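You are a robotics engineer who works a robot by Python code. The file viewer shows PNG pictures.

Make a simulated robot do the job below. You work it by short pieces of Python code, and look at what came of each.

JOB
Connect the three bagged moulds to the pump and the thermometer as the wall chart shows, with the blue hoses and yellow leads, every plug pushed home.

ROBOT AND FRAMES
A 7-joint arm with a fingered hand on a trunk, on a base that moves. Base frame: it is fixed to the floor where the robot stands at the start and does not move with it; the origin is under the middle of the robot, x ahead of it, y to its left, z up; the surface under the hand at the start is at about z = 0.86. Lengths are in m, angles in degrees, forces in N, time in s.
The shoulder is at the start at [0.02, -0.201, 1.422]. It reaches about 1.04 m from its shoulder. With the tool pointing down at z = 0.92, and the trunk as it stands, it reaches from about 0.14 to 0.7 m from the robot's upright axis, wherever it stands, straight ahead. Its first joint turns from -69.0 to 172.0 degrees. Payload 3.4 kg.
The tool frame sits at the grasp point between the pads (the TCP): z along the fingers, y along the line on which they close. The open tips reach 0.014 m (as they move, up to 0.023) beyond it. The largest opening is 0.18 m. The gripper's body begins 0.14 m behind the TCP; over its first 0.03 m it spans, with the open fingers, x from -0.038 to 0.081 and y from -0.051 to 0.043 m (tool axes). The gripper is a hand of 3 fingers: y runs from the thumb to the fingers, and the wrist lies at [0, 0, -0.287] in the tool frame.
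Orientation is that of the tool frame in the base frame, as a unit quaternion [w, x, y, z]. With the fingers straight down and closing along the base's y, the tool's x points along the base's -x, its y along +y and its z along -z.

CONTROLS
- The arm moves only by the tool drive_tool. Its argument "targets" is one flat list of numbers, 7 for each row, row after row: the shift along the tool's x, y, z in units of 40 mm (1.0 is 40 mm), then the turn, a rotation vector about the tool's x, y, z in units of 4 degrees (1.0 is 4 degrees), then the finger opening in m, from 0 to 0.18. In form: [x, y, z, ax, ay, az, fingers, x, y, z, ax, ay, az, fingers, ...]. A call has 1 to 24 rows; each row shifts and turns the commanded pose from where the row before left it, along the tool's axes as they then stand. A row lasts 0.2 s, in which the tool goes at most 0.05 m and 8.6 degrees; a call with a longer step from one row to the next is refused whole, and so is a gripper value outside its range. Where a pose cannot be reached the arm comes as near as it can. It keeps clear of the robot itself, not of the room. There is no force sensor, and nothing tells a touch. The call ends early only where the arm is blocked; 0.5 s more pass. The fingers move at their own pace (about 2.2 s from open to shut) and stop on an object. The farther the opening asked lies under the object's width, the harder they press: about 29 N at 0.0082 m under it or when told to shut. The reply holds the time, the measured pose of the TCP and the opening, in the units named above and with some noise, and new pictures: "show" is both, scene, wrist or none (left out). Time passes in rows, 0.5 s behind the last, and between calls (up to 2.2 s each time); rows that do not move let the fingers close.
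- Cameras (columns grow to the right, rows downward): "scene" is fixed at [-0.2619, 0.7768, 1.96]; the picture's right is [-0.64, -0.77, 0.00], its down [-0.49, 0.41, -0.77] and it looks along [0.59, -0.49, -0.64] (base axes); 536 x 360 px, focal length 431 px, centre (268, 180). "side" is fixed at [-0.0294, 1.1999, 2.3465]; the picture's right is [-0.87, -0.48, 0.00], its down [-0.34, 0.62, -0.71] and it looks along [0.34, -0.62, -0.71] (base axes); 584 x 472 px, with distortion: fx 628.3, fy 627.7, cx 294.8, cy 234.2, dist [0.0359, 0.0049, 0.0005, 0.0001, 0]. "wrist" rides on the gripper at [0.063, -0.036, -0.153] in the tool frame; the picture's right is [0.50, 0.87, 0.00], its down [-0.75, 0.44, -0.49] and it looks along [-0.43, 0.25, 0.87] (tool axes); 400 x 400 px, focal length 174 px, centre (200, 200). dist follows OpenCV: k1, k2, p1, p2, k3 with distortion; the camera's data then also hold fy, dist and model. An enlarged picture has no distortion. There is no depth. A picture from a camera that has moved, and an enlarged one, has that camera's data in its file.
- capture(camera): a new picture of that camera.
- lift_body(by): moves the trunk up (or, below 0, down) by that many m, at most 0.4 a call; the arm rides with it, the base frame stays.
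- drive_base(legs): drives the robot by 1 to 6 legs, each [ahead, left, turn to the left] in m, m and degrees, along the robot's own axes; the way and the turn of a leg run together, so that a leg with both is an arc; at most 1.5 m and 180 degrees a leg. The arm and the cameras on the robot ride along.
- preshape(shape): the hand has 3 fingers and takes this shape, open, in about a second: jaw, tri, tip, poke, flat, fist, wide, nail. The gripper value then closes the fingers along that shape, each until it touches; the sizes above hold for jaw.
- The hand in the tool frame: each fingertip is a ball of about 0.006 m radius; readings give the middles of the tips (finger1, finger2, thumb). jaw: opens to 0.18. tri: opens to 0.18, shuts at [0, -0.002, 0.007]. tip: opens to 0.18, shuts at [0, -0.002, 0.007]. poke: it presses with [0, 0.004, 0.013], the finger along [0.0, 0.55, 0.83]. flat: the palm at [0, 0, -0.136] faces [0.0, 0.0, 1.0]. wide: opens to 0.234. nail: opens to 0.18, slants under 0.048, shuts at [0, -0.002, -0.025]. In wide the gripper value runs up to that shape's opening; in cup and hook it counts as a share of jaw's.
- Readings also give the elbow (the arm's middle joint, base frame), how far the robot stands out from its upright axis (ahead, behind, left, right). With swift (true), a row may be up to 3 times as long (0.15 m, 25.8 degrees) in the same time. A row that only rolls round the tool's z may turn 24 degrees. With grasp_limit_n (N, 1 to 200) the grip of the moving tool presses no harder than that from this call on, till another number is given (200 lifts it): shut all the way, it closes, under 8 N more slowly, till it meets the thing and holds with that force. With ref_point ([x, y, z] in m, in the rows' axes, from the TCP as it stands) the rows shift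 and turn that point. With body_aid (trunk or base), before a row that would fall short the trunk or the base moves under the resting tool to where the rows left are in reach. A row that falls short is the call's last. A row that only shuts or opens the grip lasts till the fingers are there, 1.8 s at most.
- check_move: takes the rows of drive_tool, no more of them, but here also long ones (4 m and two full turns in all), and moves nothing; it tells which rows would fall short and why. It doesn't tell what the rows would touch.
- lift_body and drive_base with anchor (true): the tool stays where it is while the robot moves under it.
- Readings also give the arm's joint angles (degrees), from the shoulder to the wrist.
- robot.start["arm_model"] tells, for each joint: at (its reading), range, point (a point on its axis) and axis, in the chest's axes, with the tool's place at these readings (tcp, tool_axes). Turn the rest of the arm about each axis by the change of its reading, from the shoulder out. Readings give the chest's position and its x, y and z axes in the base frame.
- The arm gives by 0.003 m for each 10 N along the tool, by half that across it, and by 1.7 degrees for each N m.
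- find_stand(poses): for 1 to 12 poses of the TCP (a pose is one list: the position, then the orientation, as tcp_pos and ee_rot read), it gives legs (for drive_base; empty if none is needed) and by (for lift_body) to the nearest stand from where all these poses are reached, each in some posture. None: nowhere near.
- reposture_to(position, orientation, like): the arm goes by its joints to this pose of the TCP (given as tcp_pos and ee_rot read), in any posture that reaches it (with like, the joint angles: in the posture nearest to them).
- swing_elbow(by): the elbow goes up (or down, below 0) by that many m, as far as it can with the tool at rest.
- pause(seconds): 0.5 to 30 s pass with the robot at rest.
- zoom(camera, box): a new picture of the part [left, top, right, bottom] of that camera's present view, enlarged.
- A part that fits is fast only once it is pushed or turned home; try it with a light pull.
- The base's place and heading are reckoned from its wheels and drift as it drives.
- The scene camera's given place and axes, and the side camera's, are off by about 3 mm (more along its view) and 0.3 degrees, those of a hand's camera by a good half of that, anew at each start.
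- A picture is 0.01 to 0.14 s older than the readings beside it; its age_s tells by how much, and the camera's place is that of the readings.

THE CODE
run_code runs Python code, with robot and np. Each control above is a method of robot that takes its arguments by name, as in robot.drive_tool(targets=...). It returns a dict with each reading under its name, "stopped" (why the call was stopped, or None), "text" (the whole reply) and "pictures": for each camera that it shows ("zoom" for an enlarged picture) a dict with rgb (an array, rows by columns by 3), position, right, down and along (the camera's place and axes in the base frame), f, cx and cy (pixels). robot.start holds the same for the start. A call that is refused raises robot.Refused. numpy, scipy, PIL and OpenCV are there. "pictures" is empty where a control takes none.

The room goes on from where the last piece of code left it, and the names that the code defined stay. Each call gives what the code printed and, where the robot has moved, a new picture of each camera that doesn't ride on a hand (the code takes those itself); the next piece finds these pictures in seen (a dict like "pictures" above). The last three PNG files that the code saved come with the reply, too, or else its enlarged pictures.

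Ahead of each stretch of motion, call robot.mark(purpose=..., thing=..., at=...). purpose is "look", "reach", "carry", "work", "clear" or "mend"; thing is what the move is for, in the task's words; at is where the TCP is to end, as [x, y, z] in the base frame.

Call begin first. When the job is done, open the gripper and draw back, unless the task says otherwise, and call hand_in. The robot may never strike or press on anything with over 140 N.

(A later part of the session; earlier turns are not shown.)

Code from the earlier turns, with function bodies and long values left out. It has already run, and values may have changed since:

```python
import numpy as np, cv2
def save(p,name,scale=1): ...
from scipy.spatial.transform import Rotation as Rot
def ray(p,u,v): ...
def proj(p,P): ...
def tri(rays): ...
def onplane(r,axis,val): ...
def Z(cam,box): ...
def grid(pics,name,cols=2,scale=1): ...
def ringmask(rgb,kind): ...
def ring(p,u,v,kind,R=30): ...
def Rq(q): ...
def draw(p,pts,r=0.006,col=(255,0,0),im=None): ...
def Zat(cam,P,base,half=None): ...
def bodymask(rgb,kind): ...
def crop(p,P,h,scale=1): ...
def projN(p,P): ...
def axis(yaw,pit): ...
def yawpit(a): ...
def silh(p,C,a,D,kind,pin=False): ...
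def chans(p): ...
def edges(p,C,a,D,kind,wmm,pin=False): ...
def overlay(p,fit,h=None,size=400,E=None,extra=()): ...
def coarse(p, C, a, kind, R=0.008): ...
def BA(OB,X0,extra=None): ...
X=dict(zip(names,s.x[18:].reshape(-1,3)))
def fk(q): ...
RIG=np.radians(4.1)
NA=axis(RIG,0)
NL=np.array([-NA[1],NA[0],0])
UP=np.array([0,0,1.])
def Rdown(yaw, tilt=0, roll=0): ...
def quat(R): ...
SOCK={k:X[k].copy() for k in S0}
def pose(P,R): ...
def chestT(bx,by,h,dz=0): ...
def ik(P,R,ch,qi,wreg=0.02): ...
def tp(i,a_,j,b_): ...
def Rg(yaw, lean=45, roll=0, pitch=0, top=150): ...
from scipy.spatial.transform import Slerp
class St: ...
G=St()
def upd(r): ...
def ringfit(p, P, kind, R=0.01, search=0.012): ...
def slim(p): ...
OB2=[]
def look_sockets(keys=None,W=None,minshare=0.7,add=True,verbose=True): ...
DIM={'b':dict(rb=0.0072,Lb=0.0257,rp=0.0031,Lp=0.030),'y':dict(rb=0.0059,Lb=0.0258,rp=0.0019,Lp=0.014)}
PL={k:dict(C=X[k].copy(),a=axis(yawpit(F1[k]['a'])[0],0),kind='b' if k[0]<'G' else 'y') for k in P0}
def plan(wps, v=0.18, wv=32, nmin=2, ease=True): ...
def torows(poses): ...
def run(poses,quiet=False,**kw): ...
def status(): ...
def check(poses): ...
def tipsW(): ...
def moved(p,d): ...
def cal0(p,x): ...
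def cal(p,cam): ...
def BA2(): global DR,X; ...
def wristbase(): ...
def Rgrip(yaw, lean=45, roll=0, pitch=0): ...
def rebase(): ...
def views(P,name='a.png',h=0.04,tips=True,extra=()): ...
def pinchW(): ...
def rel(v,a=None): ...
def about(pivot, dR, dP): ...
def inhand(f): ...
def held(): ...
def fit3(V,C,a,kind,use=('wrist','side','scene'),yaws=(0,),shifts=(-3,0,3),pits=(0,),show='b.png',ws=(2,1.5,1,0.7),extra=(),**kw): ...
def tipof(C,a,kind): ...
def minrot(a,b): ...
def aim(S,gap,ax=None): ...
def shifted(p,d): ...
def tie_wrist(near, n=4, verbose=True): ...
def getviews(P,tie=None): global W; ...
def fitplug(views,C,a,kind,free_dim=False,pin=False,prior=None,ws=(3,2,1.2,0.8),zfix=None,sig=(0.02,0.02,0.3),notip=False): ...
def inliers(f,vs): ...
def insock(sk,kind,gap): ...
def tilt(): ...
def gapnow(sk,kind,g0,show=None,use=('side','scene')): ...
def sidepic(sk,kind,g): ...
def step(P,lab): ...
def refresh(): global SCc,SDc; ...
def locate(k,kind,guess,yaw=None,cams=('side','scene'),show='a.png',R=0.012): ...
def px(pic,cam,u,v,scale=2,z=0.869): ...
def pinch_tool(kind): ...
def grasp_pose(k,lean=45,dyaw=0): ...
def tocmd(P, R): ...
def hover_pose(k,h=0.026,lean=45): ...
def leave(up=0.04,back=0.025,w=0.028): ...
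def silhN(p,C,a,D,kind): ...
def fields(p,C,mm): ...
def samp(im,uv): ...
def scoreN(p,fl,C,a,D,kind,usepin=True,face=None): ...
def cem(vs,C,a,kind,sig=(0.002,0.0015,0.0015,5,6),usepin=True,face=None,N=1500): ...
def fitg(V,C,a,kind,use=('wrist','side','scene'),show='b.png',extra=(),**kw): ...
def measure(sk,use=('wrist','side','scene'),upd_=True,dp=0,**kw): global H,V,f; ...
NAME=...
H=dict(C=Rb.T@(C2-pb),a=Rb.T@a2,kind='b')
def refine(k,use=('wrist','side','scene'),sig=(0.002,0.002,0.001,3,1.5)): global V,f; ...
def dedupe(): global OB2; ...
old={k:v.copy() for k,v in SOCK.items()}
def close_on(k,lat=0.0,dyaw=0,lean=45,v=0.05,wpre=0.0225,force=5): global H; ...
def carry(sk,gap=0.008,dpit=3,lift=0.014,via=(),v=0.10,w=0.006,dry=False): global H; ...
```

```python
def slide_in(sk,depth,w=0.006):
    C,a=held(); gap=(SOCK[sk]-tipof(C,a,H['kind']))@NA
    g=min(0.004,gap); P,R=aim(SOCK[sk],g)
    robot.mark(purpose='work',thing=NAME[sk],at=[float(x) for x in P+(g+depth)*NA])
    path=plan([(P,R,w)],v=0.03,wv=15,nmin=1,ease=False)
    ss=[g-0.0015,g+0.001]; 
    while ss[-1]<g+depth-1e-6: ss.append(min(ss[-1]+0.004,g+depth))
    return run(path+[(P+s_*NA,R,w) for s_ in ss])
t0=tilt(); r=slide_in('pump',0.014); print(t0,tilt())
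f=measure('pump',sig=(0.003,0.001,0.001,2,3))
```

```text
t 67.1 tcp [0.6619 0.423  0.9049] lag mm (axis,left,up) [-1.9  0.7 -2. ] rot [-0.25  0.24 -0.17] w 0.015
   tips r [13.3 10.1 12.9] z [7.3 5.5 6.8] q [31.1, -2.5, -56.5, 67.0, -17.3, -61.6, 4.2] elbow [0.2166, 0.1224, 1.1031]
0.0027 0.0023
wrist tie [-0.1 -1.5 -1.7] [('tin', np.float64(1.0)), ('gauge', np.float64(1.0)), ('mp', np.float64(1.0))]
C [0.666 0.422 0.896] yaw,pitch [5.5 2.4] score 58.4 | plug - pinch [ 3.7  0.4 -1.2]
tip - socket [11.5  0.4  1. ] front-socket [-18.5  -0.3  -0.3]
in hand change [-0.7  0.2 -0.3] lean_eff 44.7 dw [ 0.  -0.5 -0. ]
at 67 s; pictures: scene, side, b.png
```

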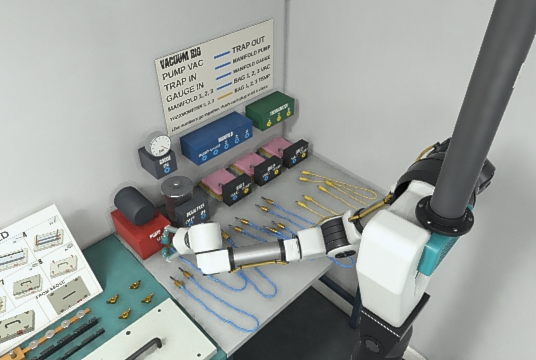

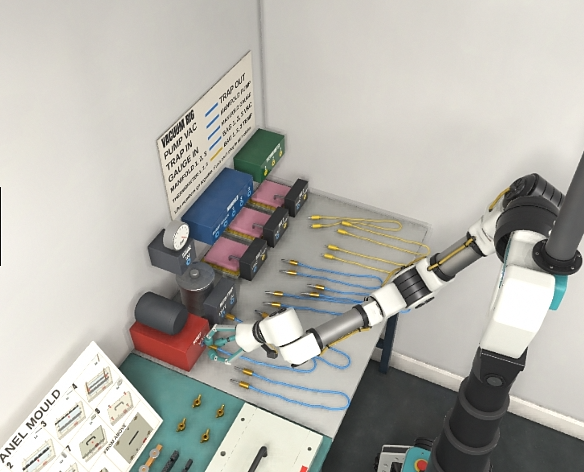

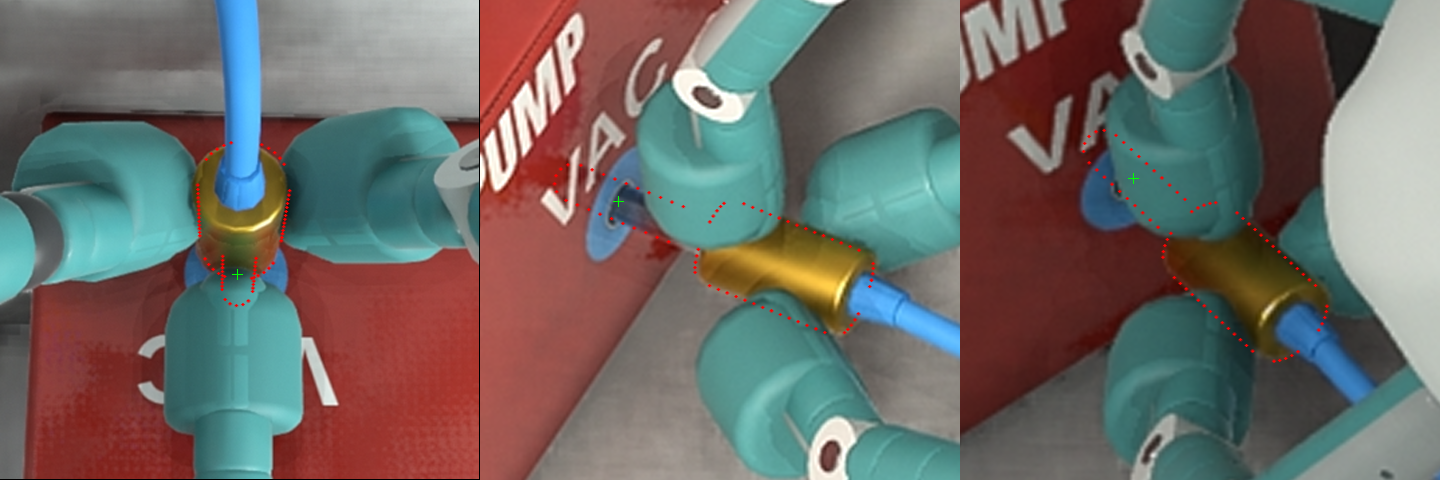

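```python
P=G.cp-0.001*UP; R=G.cR.copy(); pics=[]
def step(P,lab,sk,kind,g=0.012,**kw):
    r=run([(P,G.cR,G.cw)],quiet=True,**kw); p=sidepic(sk,kind,g); pics.append(crop(p,insock(sk,kind,0.006),70,2.8)['rgb'].copy())
    cv2.putText(pics[-1],lab,(5,25),0,0.8,(255,255,255),2); gp=gapnow(sk,kind,g)
    print(lab,tilt(),rel(G.p-G.cp),G.w,(1000*np.hypot(G.tips[:,0],G.tips[:,1])).round(1),gp); return gp[0]
for s_ in (2,5,7.5,10):
    g=step(P+s_*NA/1000,str(s_),'pump','b',0.014,grasp_limit_n=11)
    if G.w<0.011: break
grid(pics,'a.png',4)
```

```text
2 0.0017 [-0.5 -0.2  1.2] 0.0137 [10.3  1.8  9.3] (np.float64(19.4), [23, 10])
5 0.0017 [-2.9 -0.5  1.4] 0.0109 [ 9.4  3.  10.6] (np.float64(19.0), [14, 13])
at 69 s; pictures: scene, side, a.png
```

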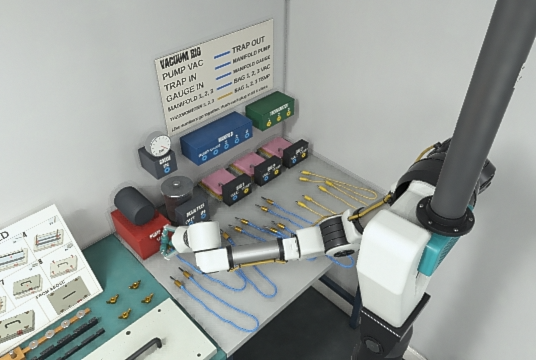

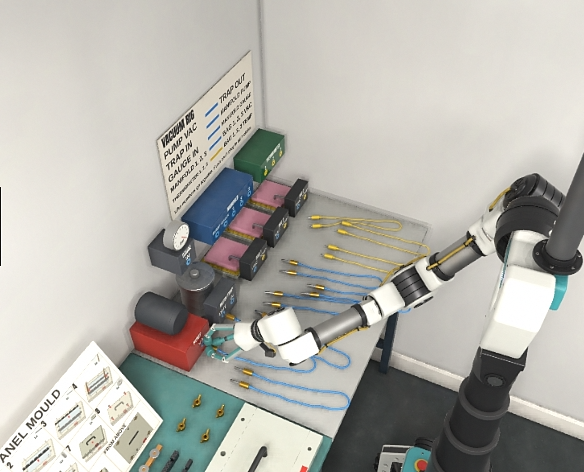

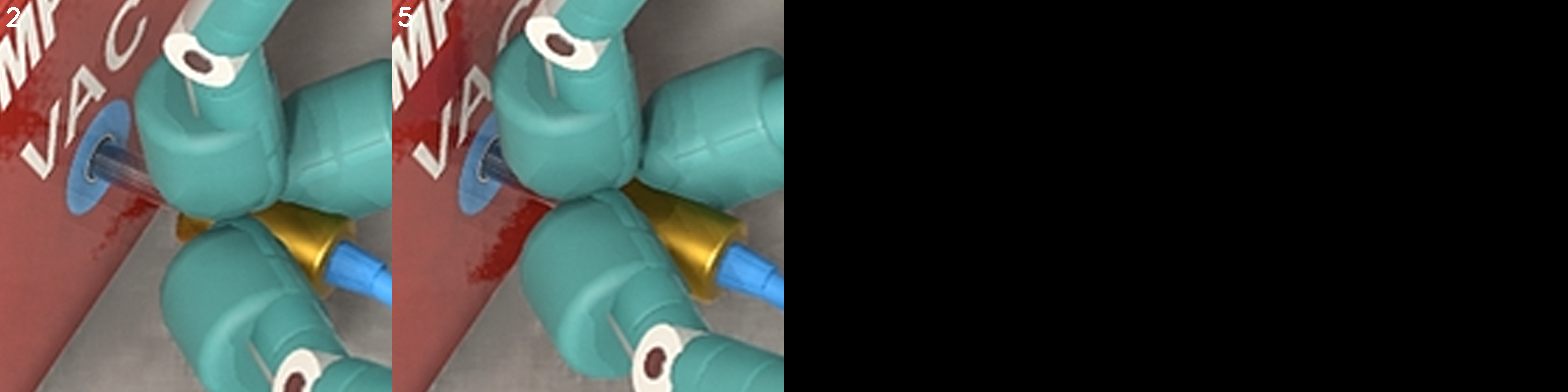

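```python
def chuck_pose(sk,kind,gap,back=0.002,lean=58,up=0.0003):
    R=Rg(RIG,lean); return insock(sk,kind,gap)-back*NA+up*UP-R@np.array([0,0,0.007]),R
OFFS=G.cp-G.p
Pk,Rk=chuck_pose('pump','b',0.019); Pc=Pk+np.array([0.0008,0.0008,-0.0003])
robot.mark(purpose='work',thing=NAME['pump'],at=[float(x) for x in Pk+0.007*NA])
path=[(G.cp,G.cR,0.027)]+[(p_,R_,0.027) for p_,R_,_ in plan([(Pc,Rk,0.027)],v=0.04,wv=25)]
r=run(path+[path[-1]]); print(tilt())
V=getviews(insock('pump','b',0.015))
f=fitg(V,insock('pump','b',0.019),NA,'b',sig=(0.003,0.001,0.001,2,3),face=SOCK['pump'],extra=[SOCK['pump']])
print('front-socket',rel(f['C']+f['a']*DIM['b']['Lb']/2-SOCK['pump']),'centroid-plug',rel(G.p+G.R@[0,0,0.007]-f['C']),'cmd-meas',rel(G.cp-G.p))
```

```text
t 71.0 tcp [0.6562 0.4226 0.8995] lag mm (axis,left,up) [-2.1 -0.1 -1. ] rot [-0.28 -0.08 -0.3 ] w 0.0268
   tips r [19.4 20.3 19.4] z [6.8 6.6 8.6] q [27.9, -2.7, -60.0, 61.5, -35.8, -56.4, 21.0] elbow [0.1944, 0.1212, 1.0925]
0.0026
wrist tie [-0.2 -1.  -0.4] [('pump', np.float64(0.6)), ('tin', np.float64(1.0)), ('gauge', np.float64(1.0)), ('mp', np.float64(0.6))]
C [0.6657 0.4225 0.8956] yaw,pitch [5.  3.4] score 57.8 | plug - pinch [ 7.9 -0.1  6.6]
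front-socket [-18.7   0.1  -0.5] centroid-plug [-2.8 -0.2  1.8] cmd-meas [ 1.3  1.  -0.6]
at 71 s; pictures: scene, side, b.png
```

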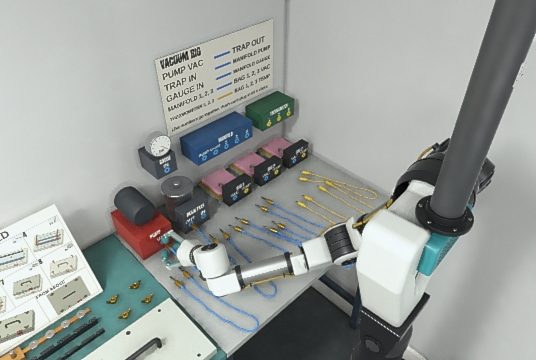

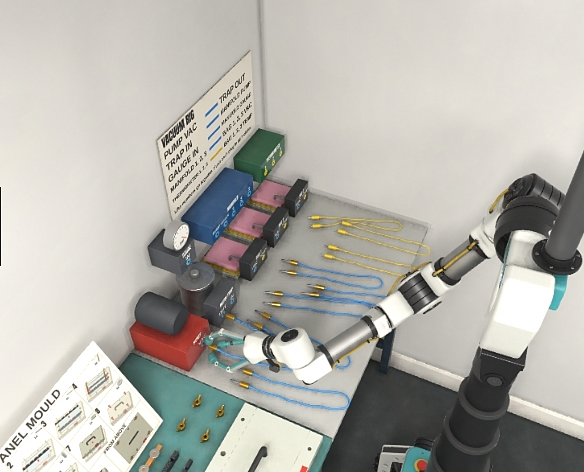

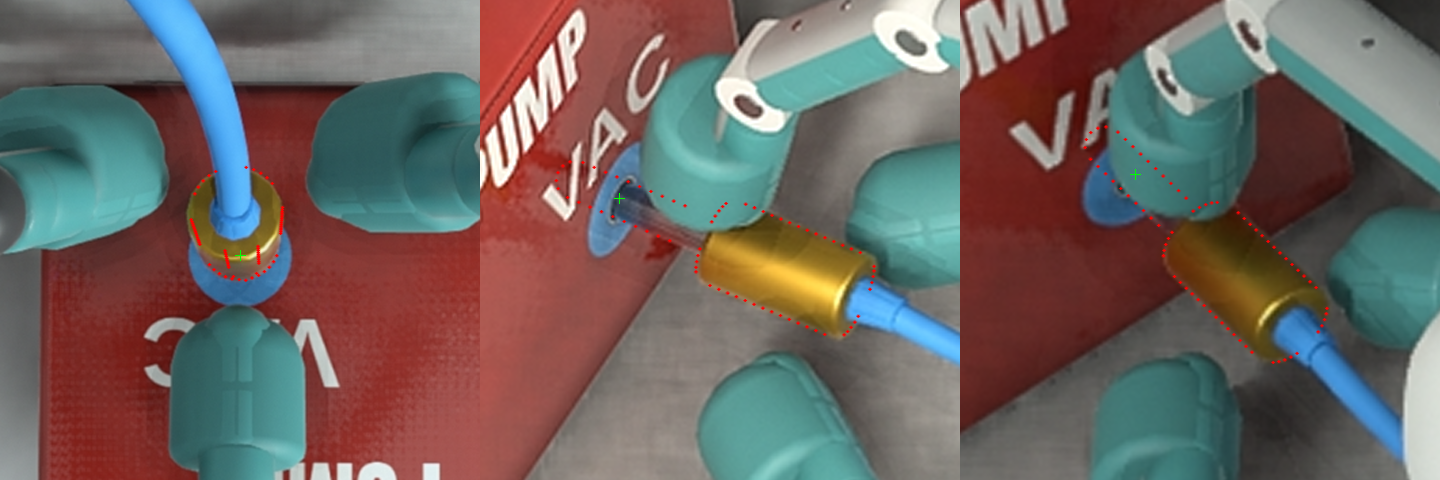

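```python
P=G.cp.copy(); R=G.cR; pics=[]
r=run([(P,R,0.004),(P,R,0.004)],grasp_limit_n=12); print(tilt())
for s_ in (3,5.5,8,10,12):
    g=step(P+s_*NA/1000,str(s_),'pump','b',0.015)
    if G.w<0.011: break
grid(pics,'a.png',3)
```

```text
t 72.2 tcp [0.6566 0.4224 0.9   ] lag mm (axis,left,up) [-1.7 -0.3 -0.5] rot [-0.24 -0.27 -0.19] w 0.0121
   tips r [14.  11.9 10.1] z [6.6 5.9 6.9] q [27.9, -2.7, -60.0, 61.5, -35.8, -56.4, 21.1] elbow [0.1989, 0.1232, 1.0943]
0.0025
3 0.0019 [-2.6  0.5  0.5] 0.0121 [14.  11.9 10.1] (np.float64(18.5), [30, 13])
5.5 0.0018 [-2.4  0.4 -1.1] 0.0124 [14.  11.9 10.1] (np.float64(16.7), [30, 13])
8 0.0017 [-2.2 -0.8 -0.3] 0.0124 [14.  11.  10.1] (np.float64(14.1), [27, 17])
10 0.0016 [-3.8 -1.3 -0. ] 0.0124 [13.5 11.  10.1] (np.float64(13.3), [28, 19])
12 0.0012 [-5.5 -1.3  0.2] 0.0124 [13.5 11.  10.1] (np.float64(12.3), [29, 17])
at 75 s; pictures: scene, side, a.png
```

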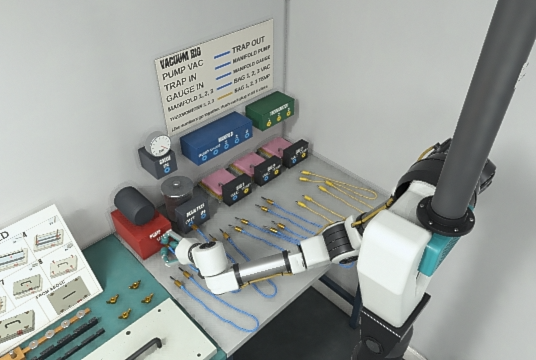

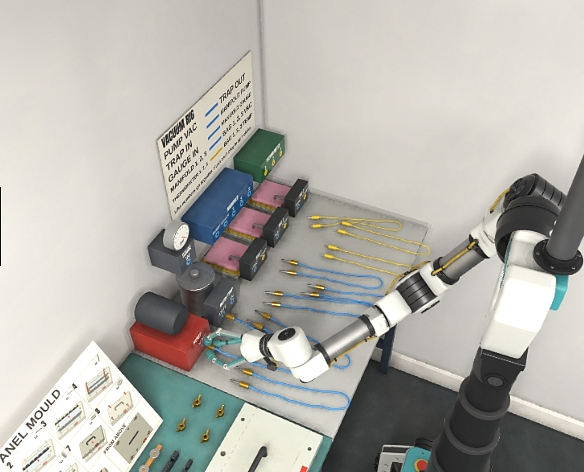

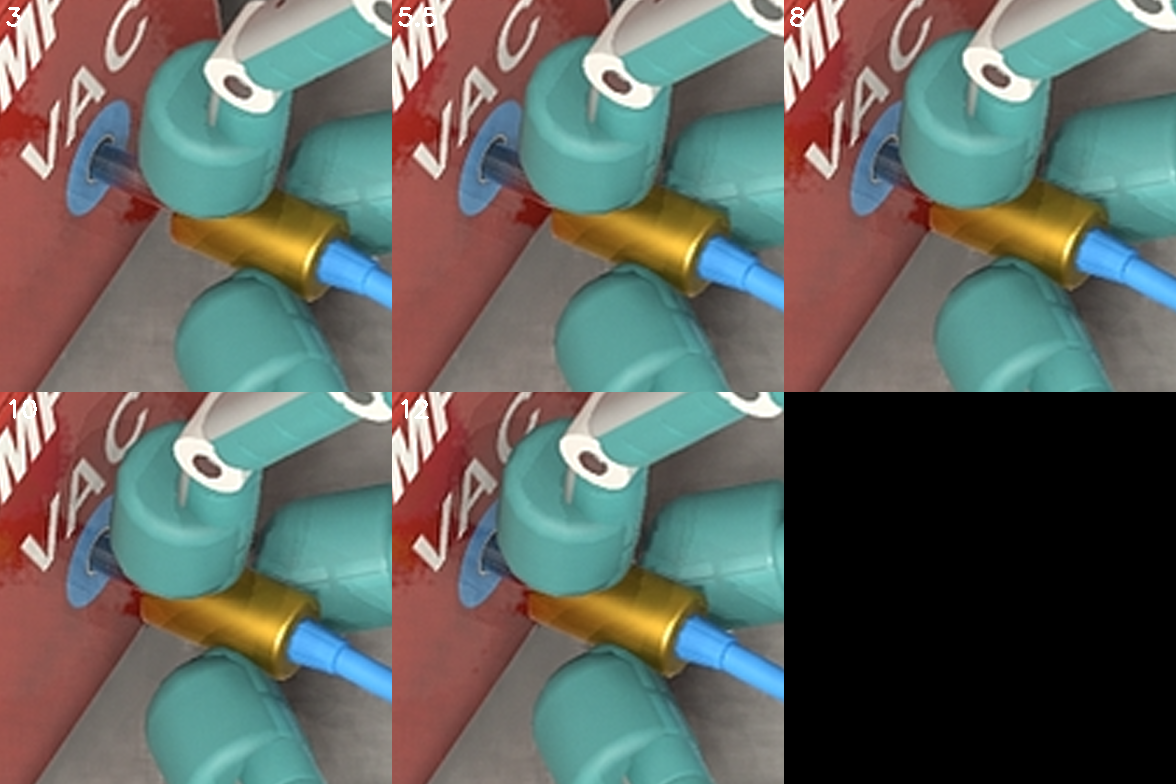

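```python
pics=[]
for s_ in (14,16,10,7,5.5,4.5):
    g=step(P+s_*NA/1000,str(s_),'pump','b',0.012)
    if G.w<0.0105 or g>13.2: break
grid(pics,'a.png',3)
```

```text
14 0.0009 [-4.7 -0.8  0.4] 0.0125 [13.5 11.  10.1] (np.float64(11.4), [30, 18])
16 0.0005 [-5.9 -0.4 -0.7] 0.0125 [13.6 10.1 10.1] (np.float64(10.7), [32, 17])
10 0.002 [-0.3 -1.4 -0.7] 0.0124 [14.  11.3 10.1] (np.float64(10.7), [30, 14])
7 0.0027 [-0.1 -0.4 -1.2] 0.0119 [14.  12.5 10.1] (np.float64(10.8), [30, 20])
5.5 0.003 [ 1.4 -1.  -1. ] 0.0119 [13.  11.6 10.1] (np.float64(12.0), [29, 13])
4.5 0.0028 [ 0.9 -0.3 -0.8] 0.0118 [13.  11.7 10.1] (np.float64(13.5), [29, 15])
at 80 s; pictures: scene, side, a.png
```

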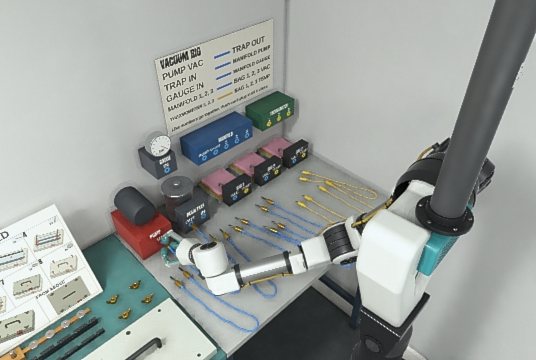

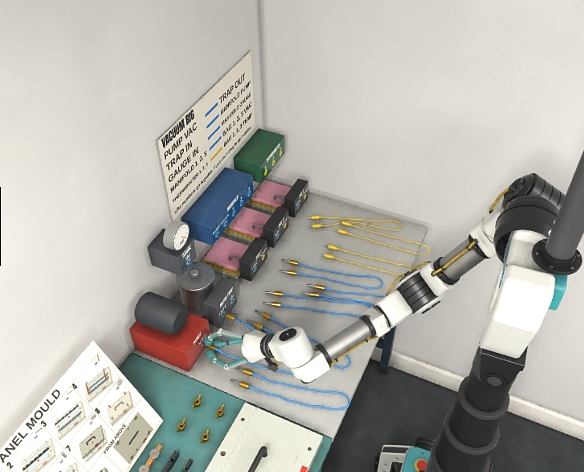

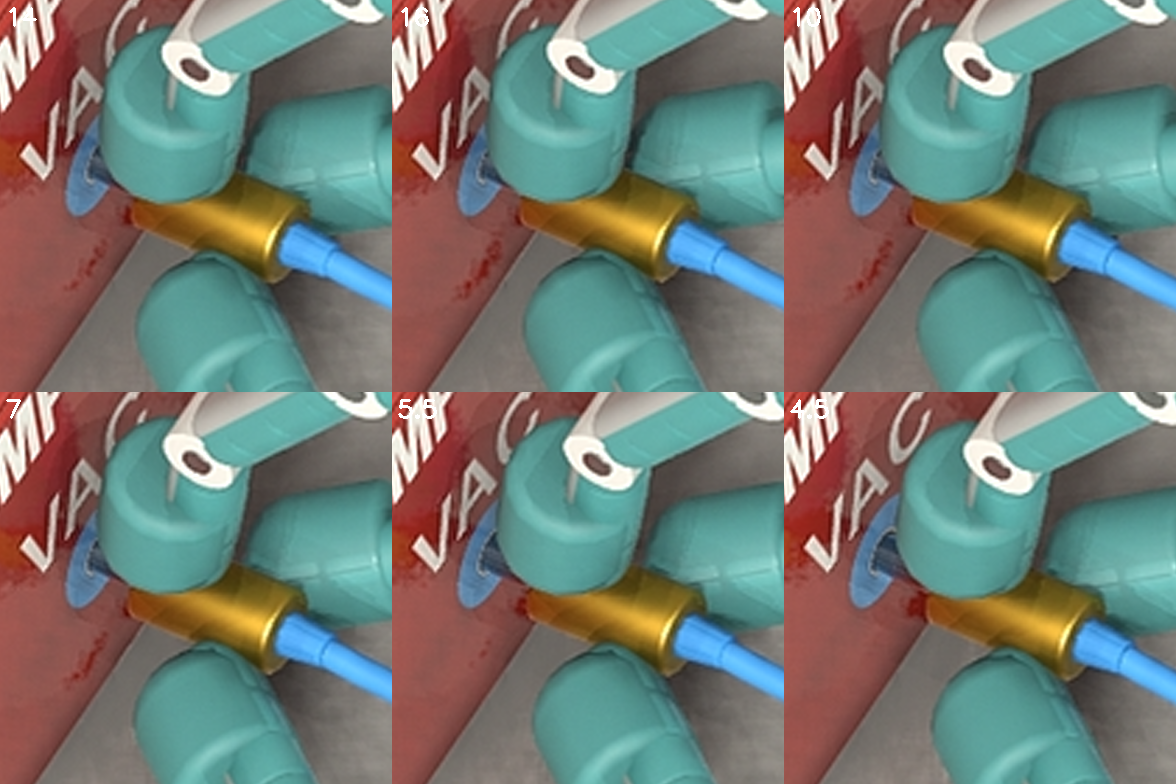

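```python
V=getviews(insock('pump','b',0.013))
Pk,Rk=chuck_pose('pump','b',0.0135,back=0.0157,up=0.0018); Pc=Pk+np.array([0.0013,0.0010,-0.0006])
print(rel(Pc-G.cp))
path=[(G.cp,G.cR,0.024)]+[(p_,R_,0.024) for p_,R_,_ in plan([(Pc,Rk,0.024)],v=0.05,wv=25)]
r=run(path+[(Pc,Rk,0.024),(Pc,Rk,0.002),(Pc,Rk,0.002)],grasp_limit_n=12); print(tilt())
P=G.cp.copy(); pics=[]
for s_ in (5,10,14):
    g=step(P+s_*NA/1000,str(s_),'pump','b',0.010)
V=getviews(insock('pump','b',0.01)); print([rel(t-SOCK['pump']) for t in tipsW()])
grid(pics,'b.png',3); V=views(insock('pump','b',0.01),extra=[SOCK['pump']],h=0.045)
```

```text
wrist tie [-0.  -0.2  0.1] [('tin', np.float64(1.0)), ('gauge', np.float64(1.0)), ('mp', np.float64(1.0)), ('mg', np.float64(1.0))]
[-12.2   0.2   1.2]
t 83.1 tcp [0.6491 0.4217 0.9011] lag mm (axis,left,up) [-1.5 -0.7 -0.6] rot [-0.24 -0.12 -0.15] w 0.0056
   tips r [ 9.4 10.2  8.8] z [7.8 7.3 7.3] q [27.4, -2.0, -60.8, 63.3, -35.6, -57.6, 21.0] elbow [0.1923, 0.1169, 1.0893]
0.0024
5 0.0013 [-5.1 -0.3  0.4] 0.0053 [9.9 8.6 8.8] (np.float64(13.4), [40, 16])
10 0.0 [-7.8 -0.  -0. ] 0.0048 [ 9.9 10.2  8.8] (np.float64(12.5), [37, 12])
14 -0.0007 [-10.2   0.8   0.5] 0.0046 [10.  10.2  8.8] (np.float64(10.9), [36, 10])
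wrist tie [ 0.1 -0.5  0.1] [('tin', np.float64(1.0)), ('gauge', np.float64(1.0)), ('mp', np.float64(1.0)), ('mg', np.float64(1.0))]
[array([-41.4,   8.4,  -2.2]), array([-32.4,   0. ,  12.2]), array([-39.5,  -6.7,  -0.2])]
at 85 s; pictures: scene, side, b.png, a.png
```

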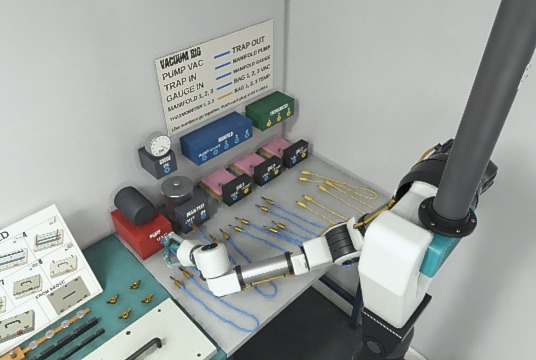

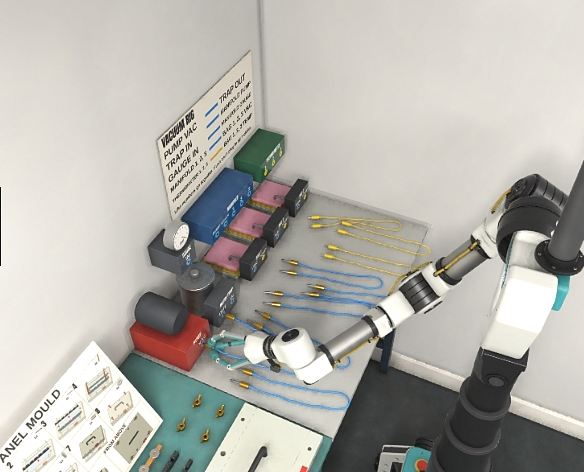

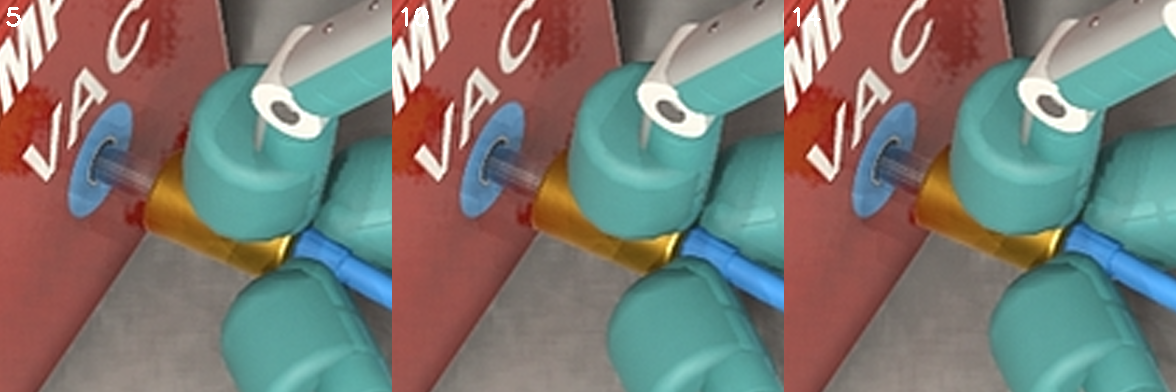

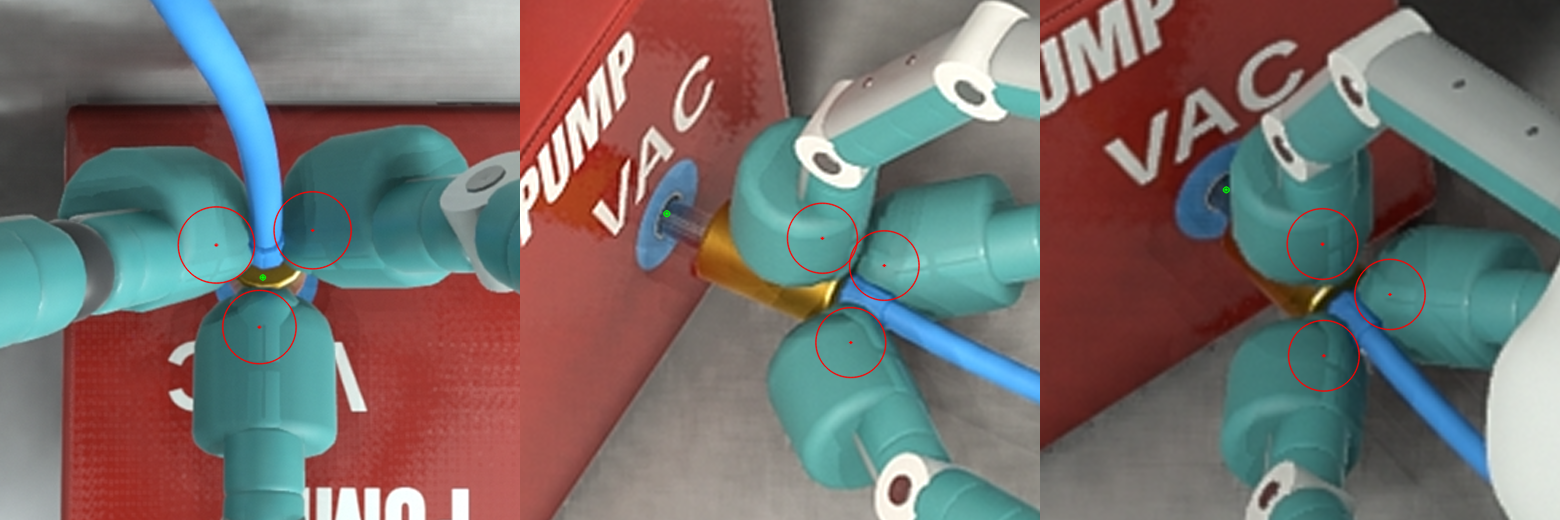

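```python
pics=[]
for s_ in (17,20,23):
    g=step(P+s_*NA/1000,str(s_),'pump','b',0.007)
    if G.r['stopped']: print(G.r['text']); break
    if g<3: break
grid(pics,'b.png',3); print(G.r['robot x, y, heading'])
```

```text
17 -0.0004 [-8.9  0.7  0.5] 0.0046 [10.  10.2  8.8] (np.float64(5.5), [35, 14])
20 -0.0002 [-7.9  1.  -0.1] 0.0046 [10.  10.2  8.8] (np.float64(2.0), [32, 6])
[-0.0352, 0.2489, 8.1]
at 87 s; pictures: scene, side, b.png
```

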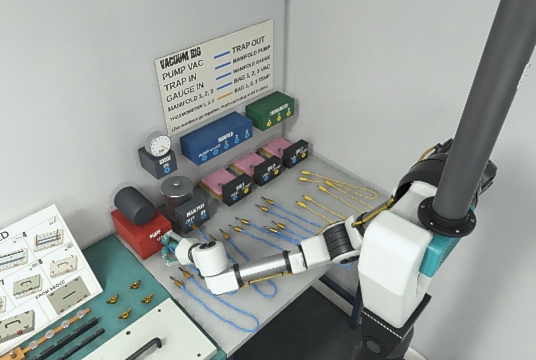

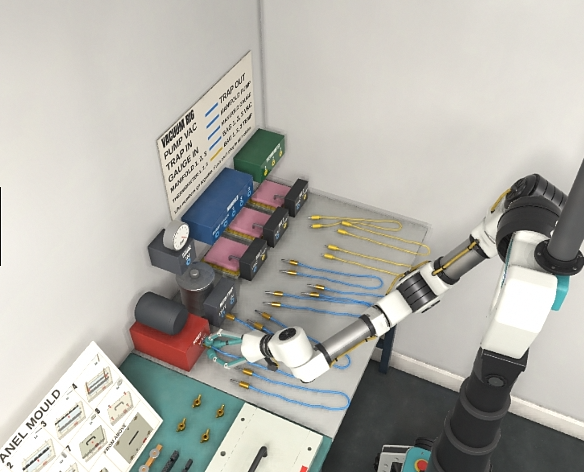

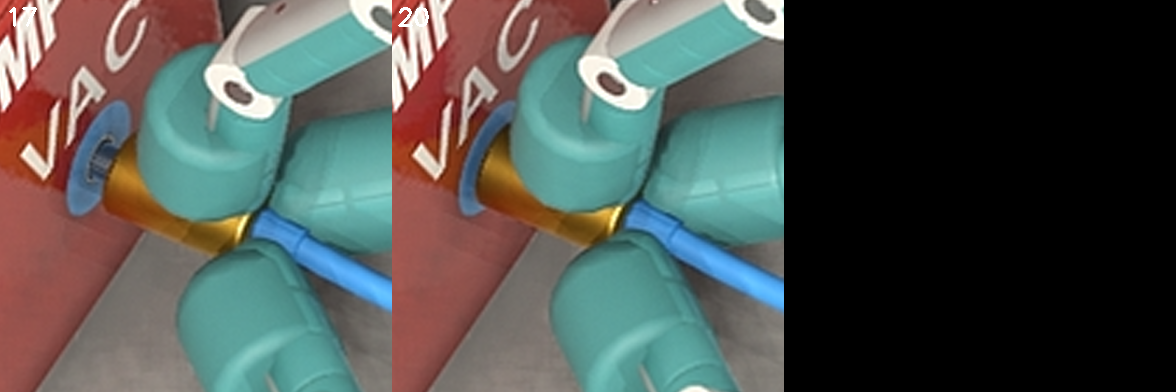

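```python
pics=[]
for s_ in (23,26):
    g=step(P+s_*NA/1000,str(s_),'pump','b',0.002)
    if G.r['stopped']: print(G.r['text']); break
grid(pics,'b.png',3); print(G.r['robot x, y, heading'])
```

```text
23 -0.0006 [-10.2   1.6  -0.2] 0.0046 [10.  10.2  8.8] (np.float64(0.8), [35, 4])
26 -0.0012 [-12.8   2.    0.2] 0.0051 [10.  10.2  9.6] (np.float64(0.7), [37, 4])
[-0.0353, 0.2489, 8.1]
at 88 s; pictures: scene, side, b.png
```

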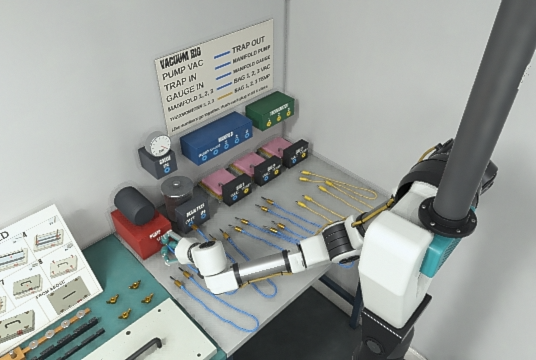

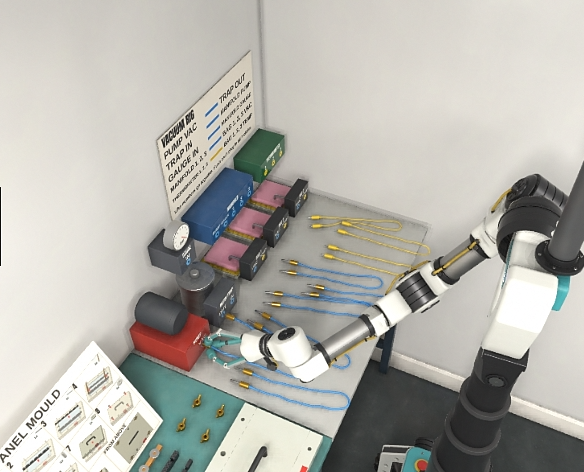

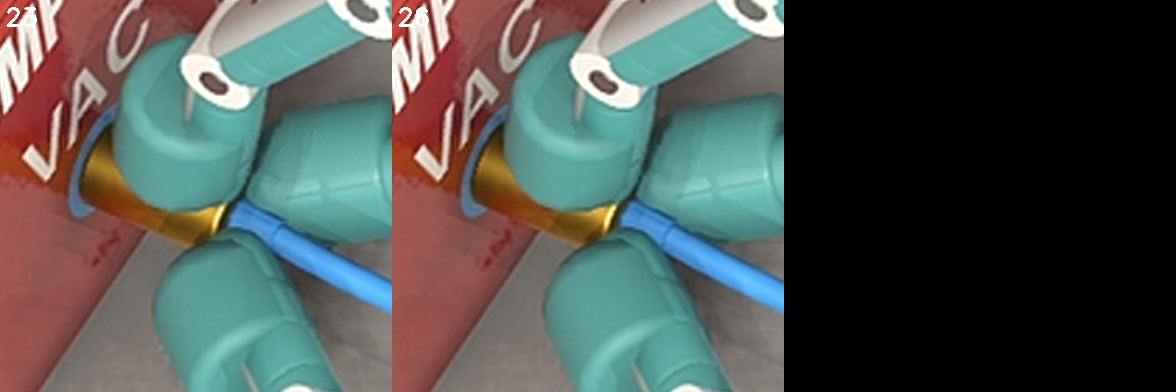

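```python
pics=[]
r=run([(P+0.020*NA,G.cR,G.cw),(P+0.015*NA,G.cR,G.cw)],quiet=True); print(tilt())
for s_ in (12,10,8):
    g=step(P+s_*NA/1000,str(s_),'pump','b',0.002)
    if g>2: break
grid(pics,'b.png',3)
```

```text
0.0013
12 0.0025 [-1.2 -0.6  0.1] 0.0029 [ 9.  10.2  7. ] (np.float64(0.6), [38, 9])
10 0.0027 [ 0.4 -1.   0.6] 0.0037 [9.  8.5 5.5] (np.float64(0.6), [38, 13])
8 0.002 [-0.1 -0.9  1.8] 0.0024 [7.9 6.4 3.9] (np.float64(0.6), [37, 14])
at 91 s; pictures: scene, side, b.png
```

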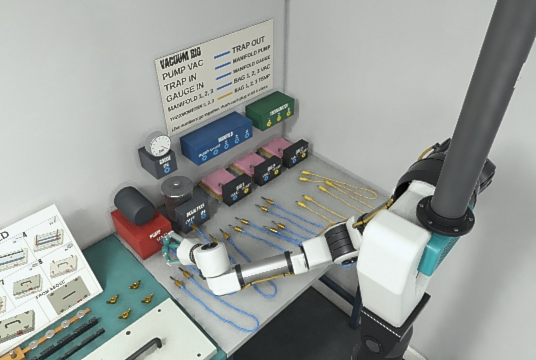

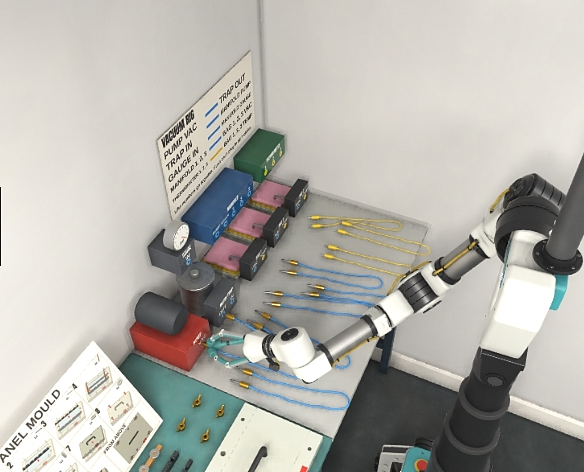

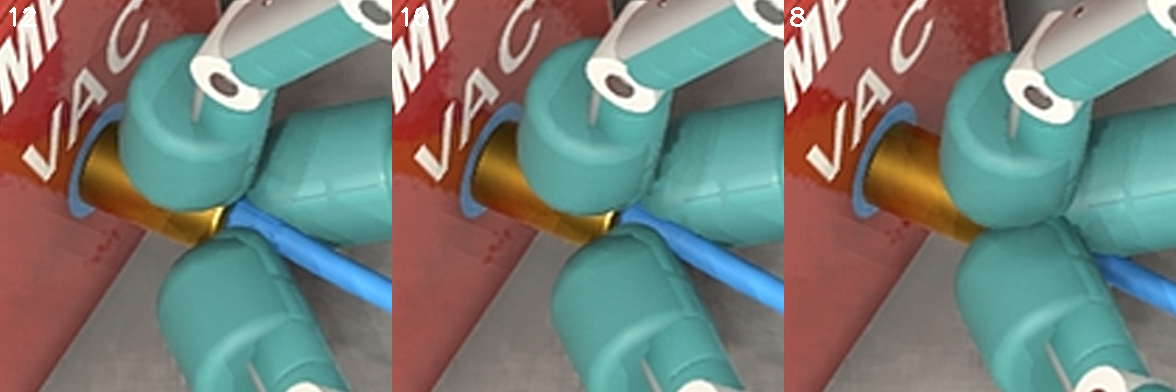

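```python
CO=np.array([0.0013,0.0010,-0.0006])
Pk,Rk=chuck_pose('pump','b',0.0006,back=0.004,up=0.0005); Pc=Pk+CO
robot.mark(purpose='work',thing='light pull on the '+NAME['pump'],at=[float(x) for x in Pk])
path=[(G.cp,G.cR,0.025)]+[(p_,R_,0.025) for p_,R_,_ in plan([(Pc,Rk,0.025)],v=0.05,wv=25)]
r=run(path+[(Pc,Rk,0.025),(Pc,Rk,0.004),(Pc,Rk,0.004)],grasp_limit_n=12); print(tilt())
P=G.cp.copy(); pics=[]
for s_ in (-2,-3.5):
    g=step(P+s_*NA/1000,str(s_),'pump','b',0.002)
    if g>2: break
grid(pics,'b.png',3)
```

```text
t 93.7 tcp [0.6748 0.4227 0.899 ] lag mm (axis,left,up) [-0.4 -1.5 -1.4] rot [-0.19 -0.25 -0.28] w 0.0126
   tips r [13.5 13.3 12. ] z [7.2 6.9 6.9] q [30.0, -3.5, -59.9, 57.8, -35.1, -54.5, 21.8] elbow [0.2072, 0.1278, 1.101]
0.0026
-2 0.003 [ 1.2 -1.5 -1.2] 0.0131 [13.5 13.  10.3] (np.float64(0.3), [30, 14])
-3.5 0.0034 [ 2.7 -1.6 -0.8] 0.0132 [13.5 13.  10.4] (np.float64(0.3), [29, 16])
at 95 s; pictures: scene, side, b.png
```

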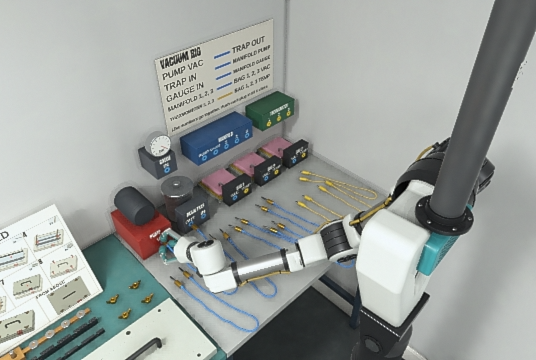

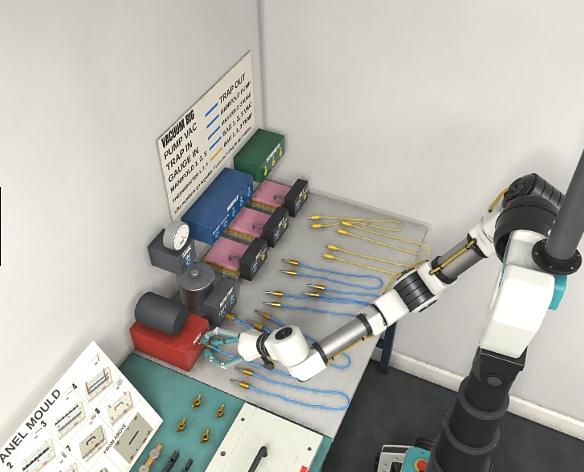

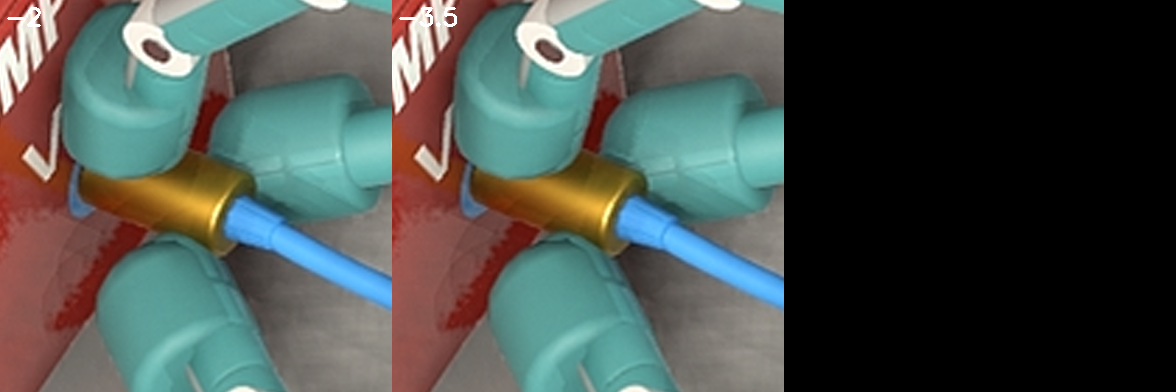

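```python
def release(w=0.027):
    return run([(G.cp,G.cR,w)],quiet=True)
robot.mark(purpose='clear',thing=NAME['pump'],at=[float(x) for x in G.p+0.035*UP-0.02*NA])
r=run([(P,G.cR,G.cw),(P,G.cR,0.027)],quiet=True)
Pk,Rk=chuck_pose('tout','b',0.0117,back=0.006,lean=62,up=0.0005); Pc=Pk+CO
robot.mark(purpose='mend',thing=NAME['tout'],at=[float(x) for x in Pk])
path=plan([(G.cp+0.030*UP-0.016*NA,G.cR,0.027),(Pc+0.030*UP-0.008*NA,Rk,0.027),(Pc,Rk,0.027)],v=0.11)
r=run(path+[path[-1]]); print(tilt())
def look_in(sk,kind,gap,use=('wrist','side','scene')):
    global V,f
    V=getviews(insock(sk,kind,gap))
    f=fitg(V,insock(sk,kind,gap),NA,kind,sig=(0.003,0.001,0.001,2,3),face=SOCK[sk],extra=[SOCK[sk]],use=use)
    fr=rel(f['C']+f['a']*DIM[kind]['Lb']/2-SOCK[sk])
    print('front-socket',fr,'centroid-axis',rel(G.p+G.R@[0,0,0.007]-insock(sk,kind,-fr[0]/1000)),'cmd-meas',rel(G.cp-G.p)); return -fr[0]/1000
g=look_in('tout','b',0.0117)
print('pump gap',gapnow('pump','b',0.001,show='c.png'))
```

```text
t 98.8 tcp [0.6678 0.3102 0.8987] lag mm (axis,left,up) [-2.1 -0.4 -1.2] rot [-0.31 -0.2  -0.48] w 0.0281
   tips r [19.7 20.3 20.2] z [6.8 6.9 6.6] q [22.9, 11.3, -57.5, 73.5, -38.2, -52.5, 22.7] elbow [0.1846, 0.0276, 1.0767]
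0.0027
wrist tie [ 0.1 -0.8  0.1] [('tout', np.float64(0.62)), ('v1', np.float64(1.0)), ('mp', np.float64(1.0))]
C [0.6808 0.311  0.8961] yaw,pitch [3.8 1.6] score 66.4 | plug - pinch [12.3  1.2  6.3]
front-socket [-11.7   0.2  -0.2] centroid-axis [-7.3 -0.7  1.3] cmd-meas [ 2.6  1.5 -1.4]
pump gap (np.float64(0.2), [59, 52])
at 99 s; pictures: scene, side, b.png, c.png
```

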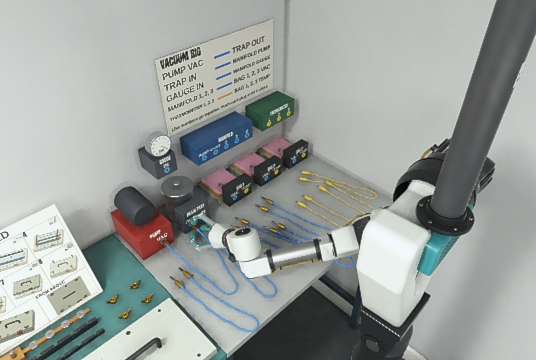

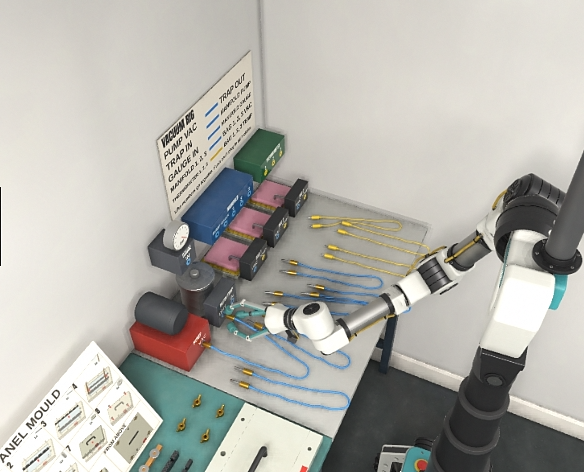

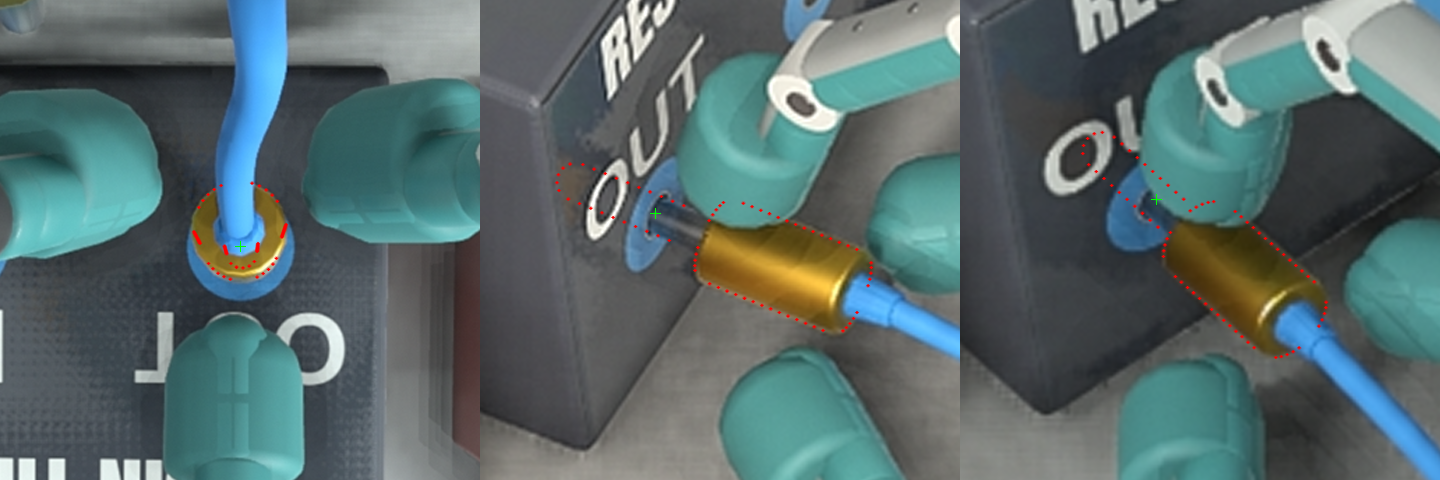

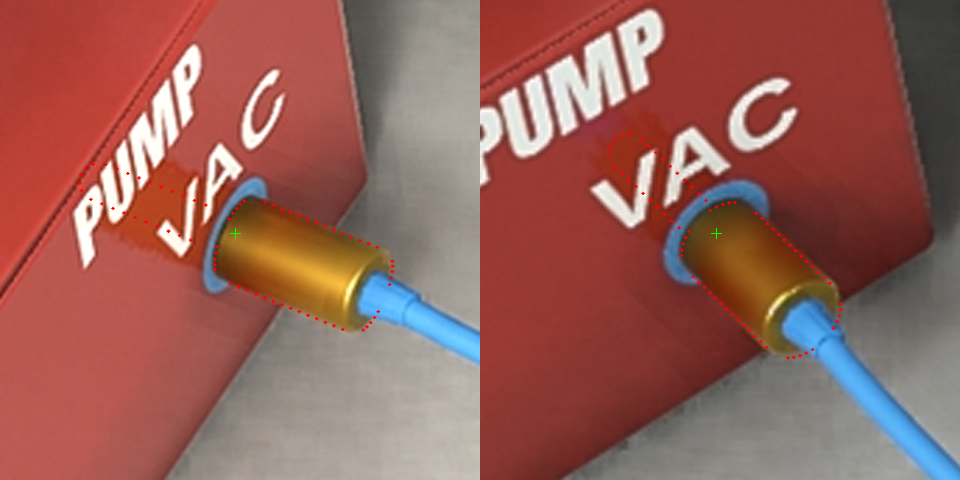

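```python
P=G.cp+0.0018*NA+0.0007*NL-0.001*UP; R=G.cR; pics=[]
robot.mark(purpose='work',thing=NAME['tout'],at=[float(x) for x in G.p+0.0135*NA])
r=run([(P,R,0.022),(P,R,0.002),(P,R,0.002)],grasp_limit_n=22); print(tilt())
CP=-0.12*NL-0.08*UP
for s_ in (6,11,16,20):
    g=step(P+(s_*NA+min(s_,10)*CP)/1000,str(s_),'tout','b',0.007)
    if G.w<0.0105 or g<1: break
grid(pics,'b.png',4)
```

```text
t 99.9 tcp [0.6705 0.311  0.8982] lag mm (axis,left,up) [-1.2 -0.5 -0.7] rot [-0.31 -0.36 -0.52] w 0.0202
   tips r [10.6 10.2 11.8] z [6.  4.7 5. ] q [23.2, 11.1, -57.5, 73.0, -38.2, -52.1, 22.9] elbow [0.1798, 0.0286, 1.0752]
0.0025
6 0.0008 [-6.1  0.5 -0.2] 0.0205 [11.5  9.7 11.8] (np.float64(11.5), [31, 16])
11 -0.0003 [-10.3   1.3   0.7] 0.0208 [11.4  9.7 11.8] (np.float64(10.2), [31, 17])
16 0.0 [-6.8  0.6  1.8] 0.0209 [11.9  9.7 11.8] (np.float64(4.4), [24, 14])
20 -0.0001 [-8.3  1.2  0.5] 0.0212 [11.9  9.7 11.8] (np.float64(0.5), [20, 12])
at 103 s; pictures: scene, side, b.png
```

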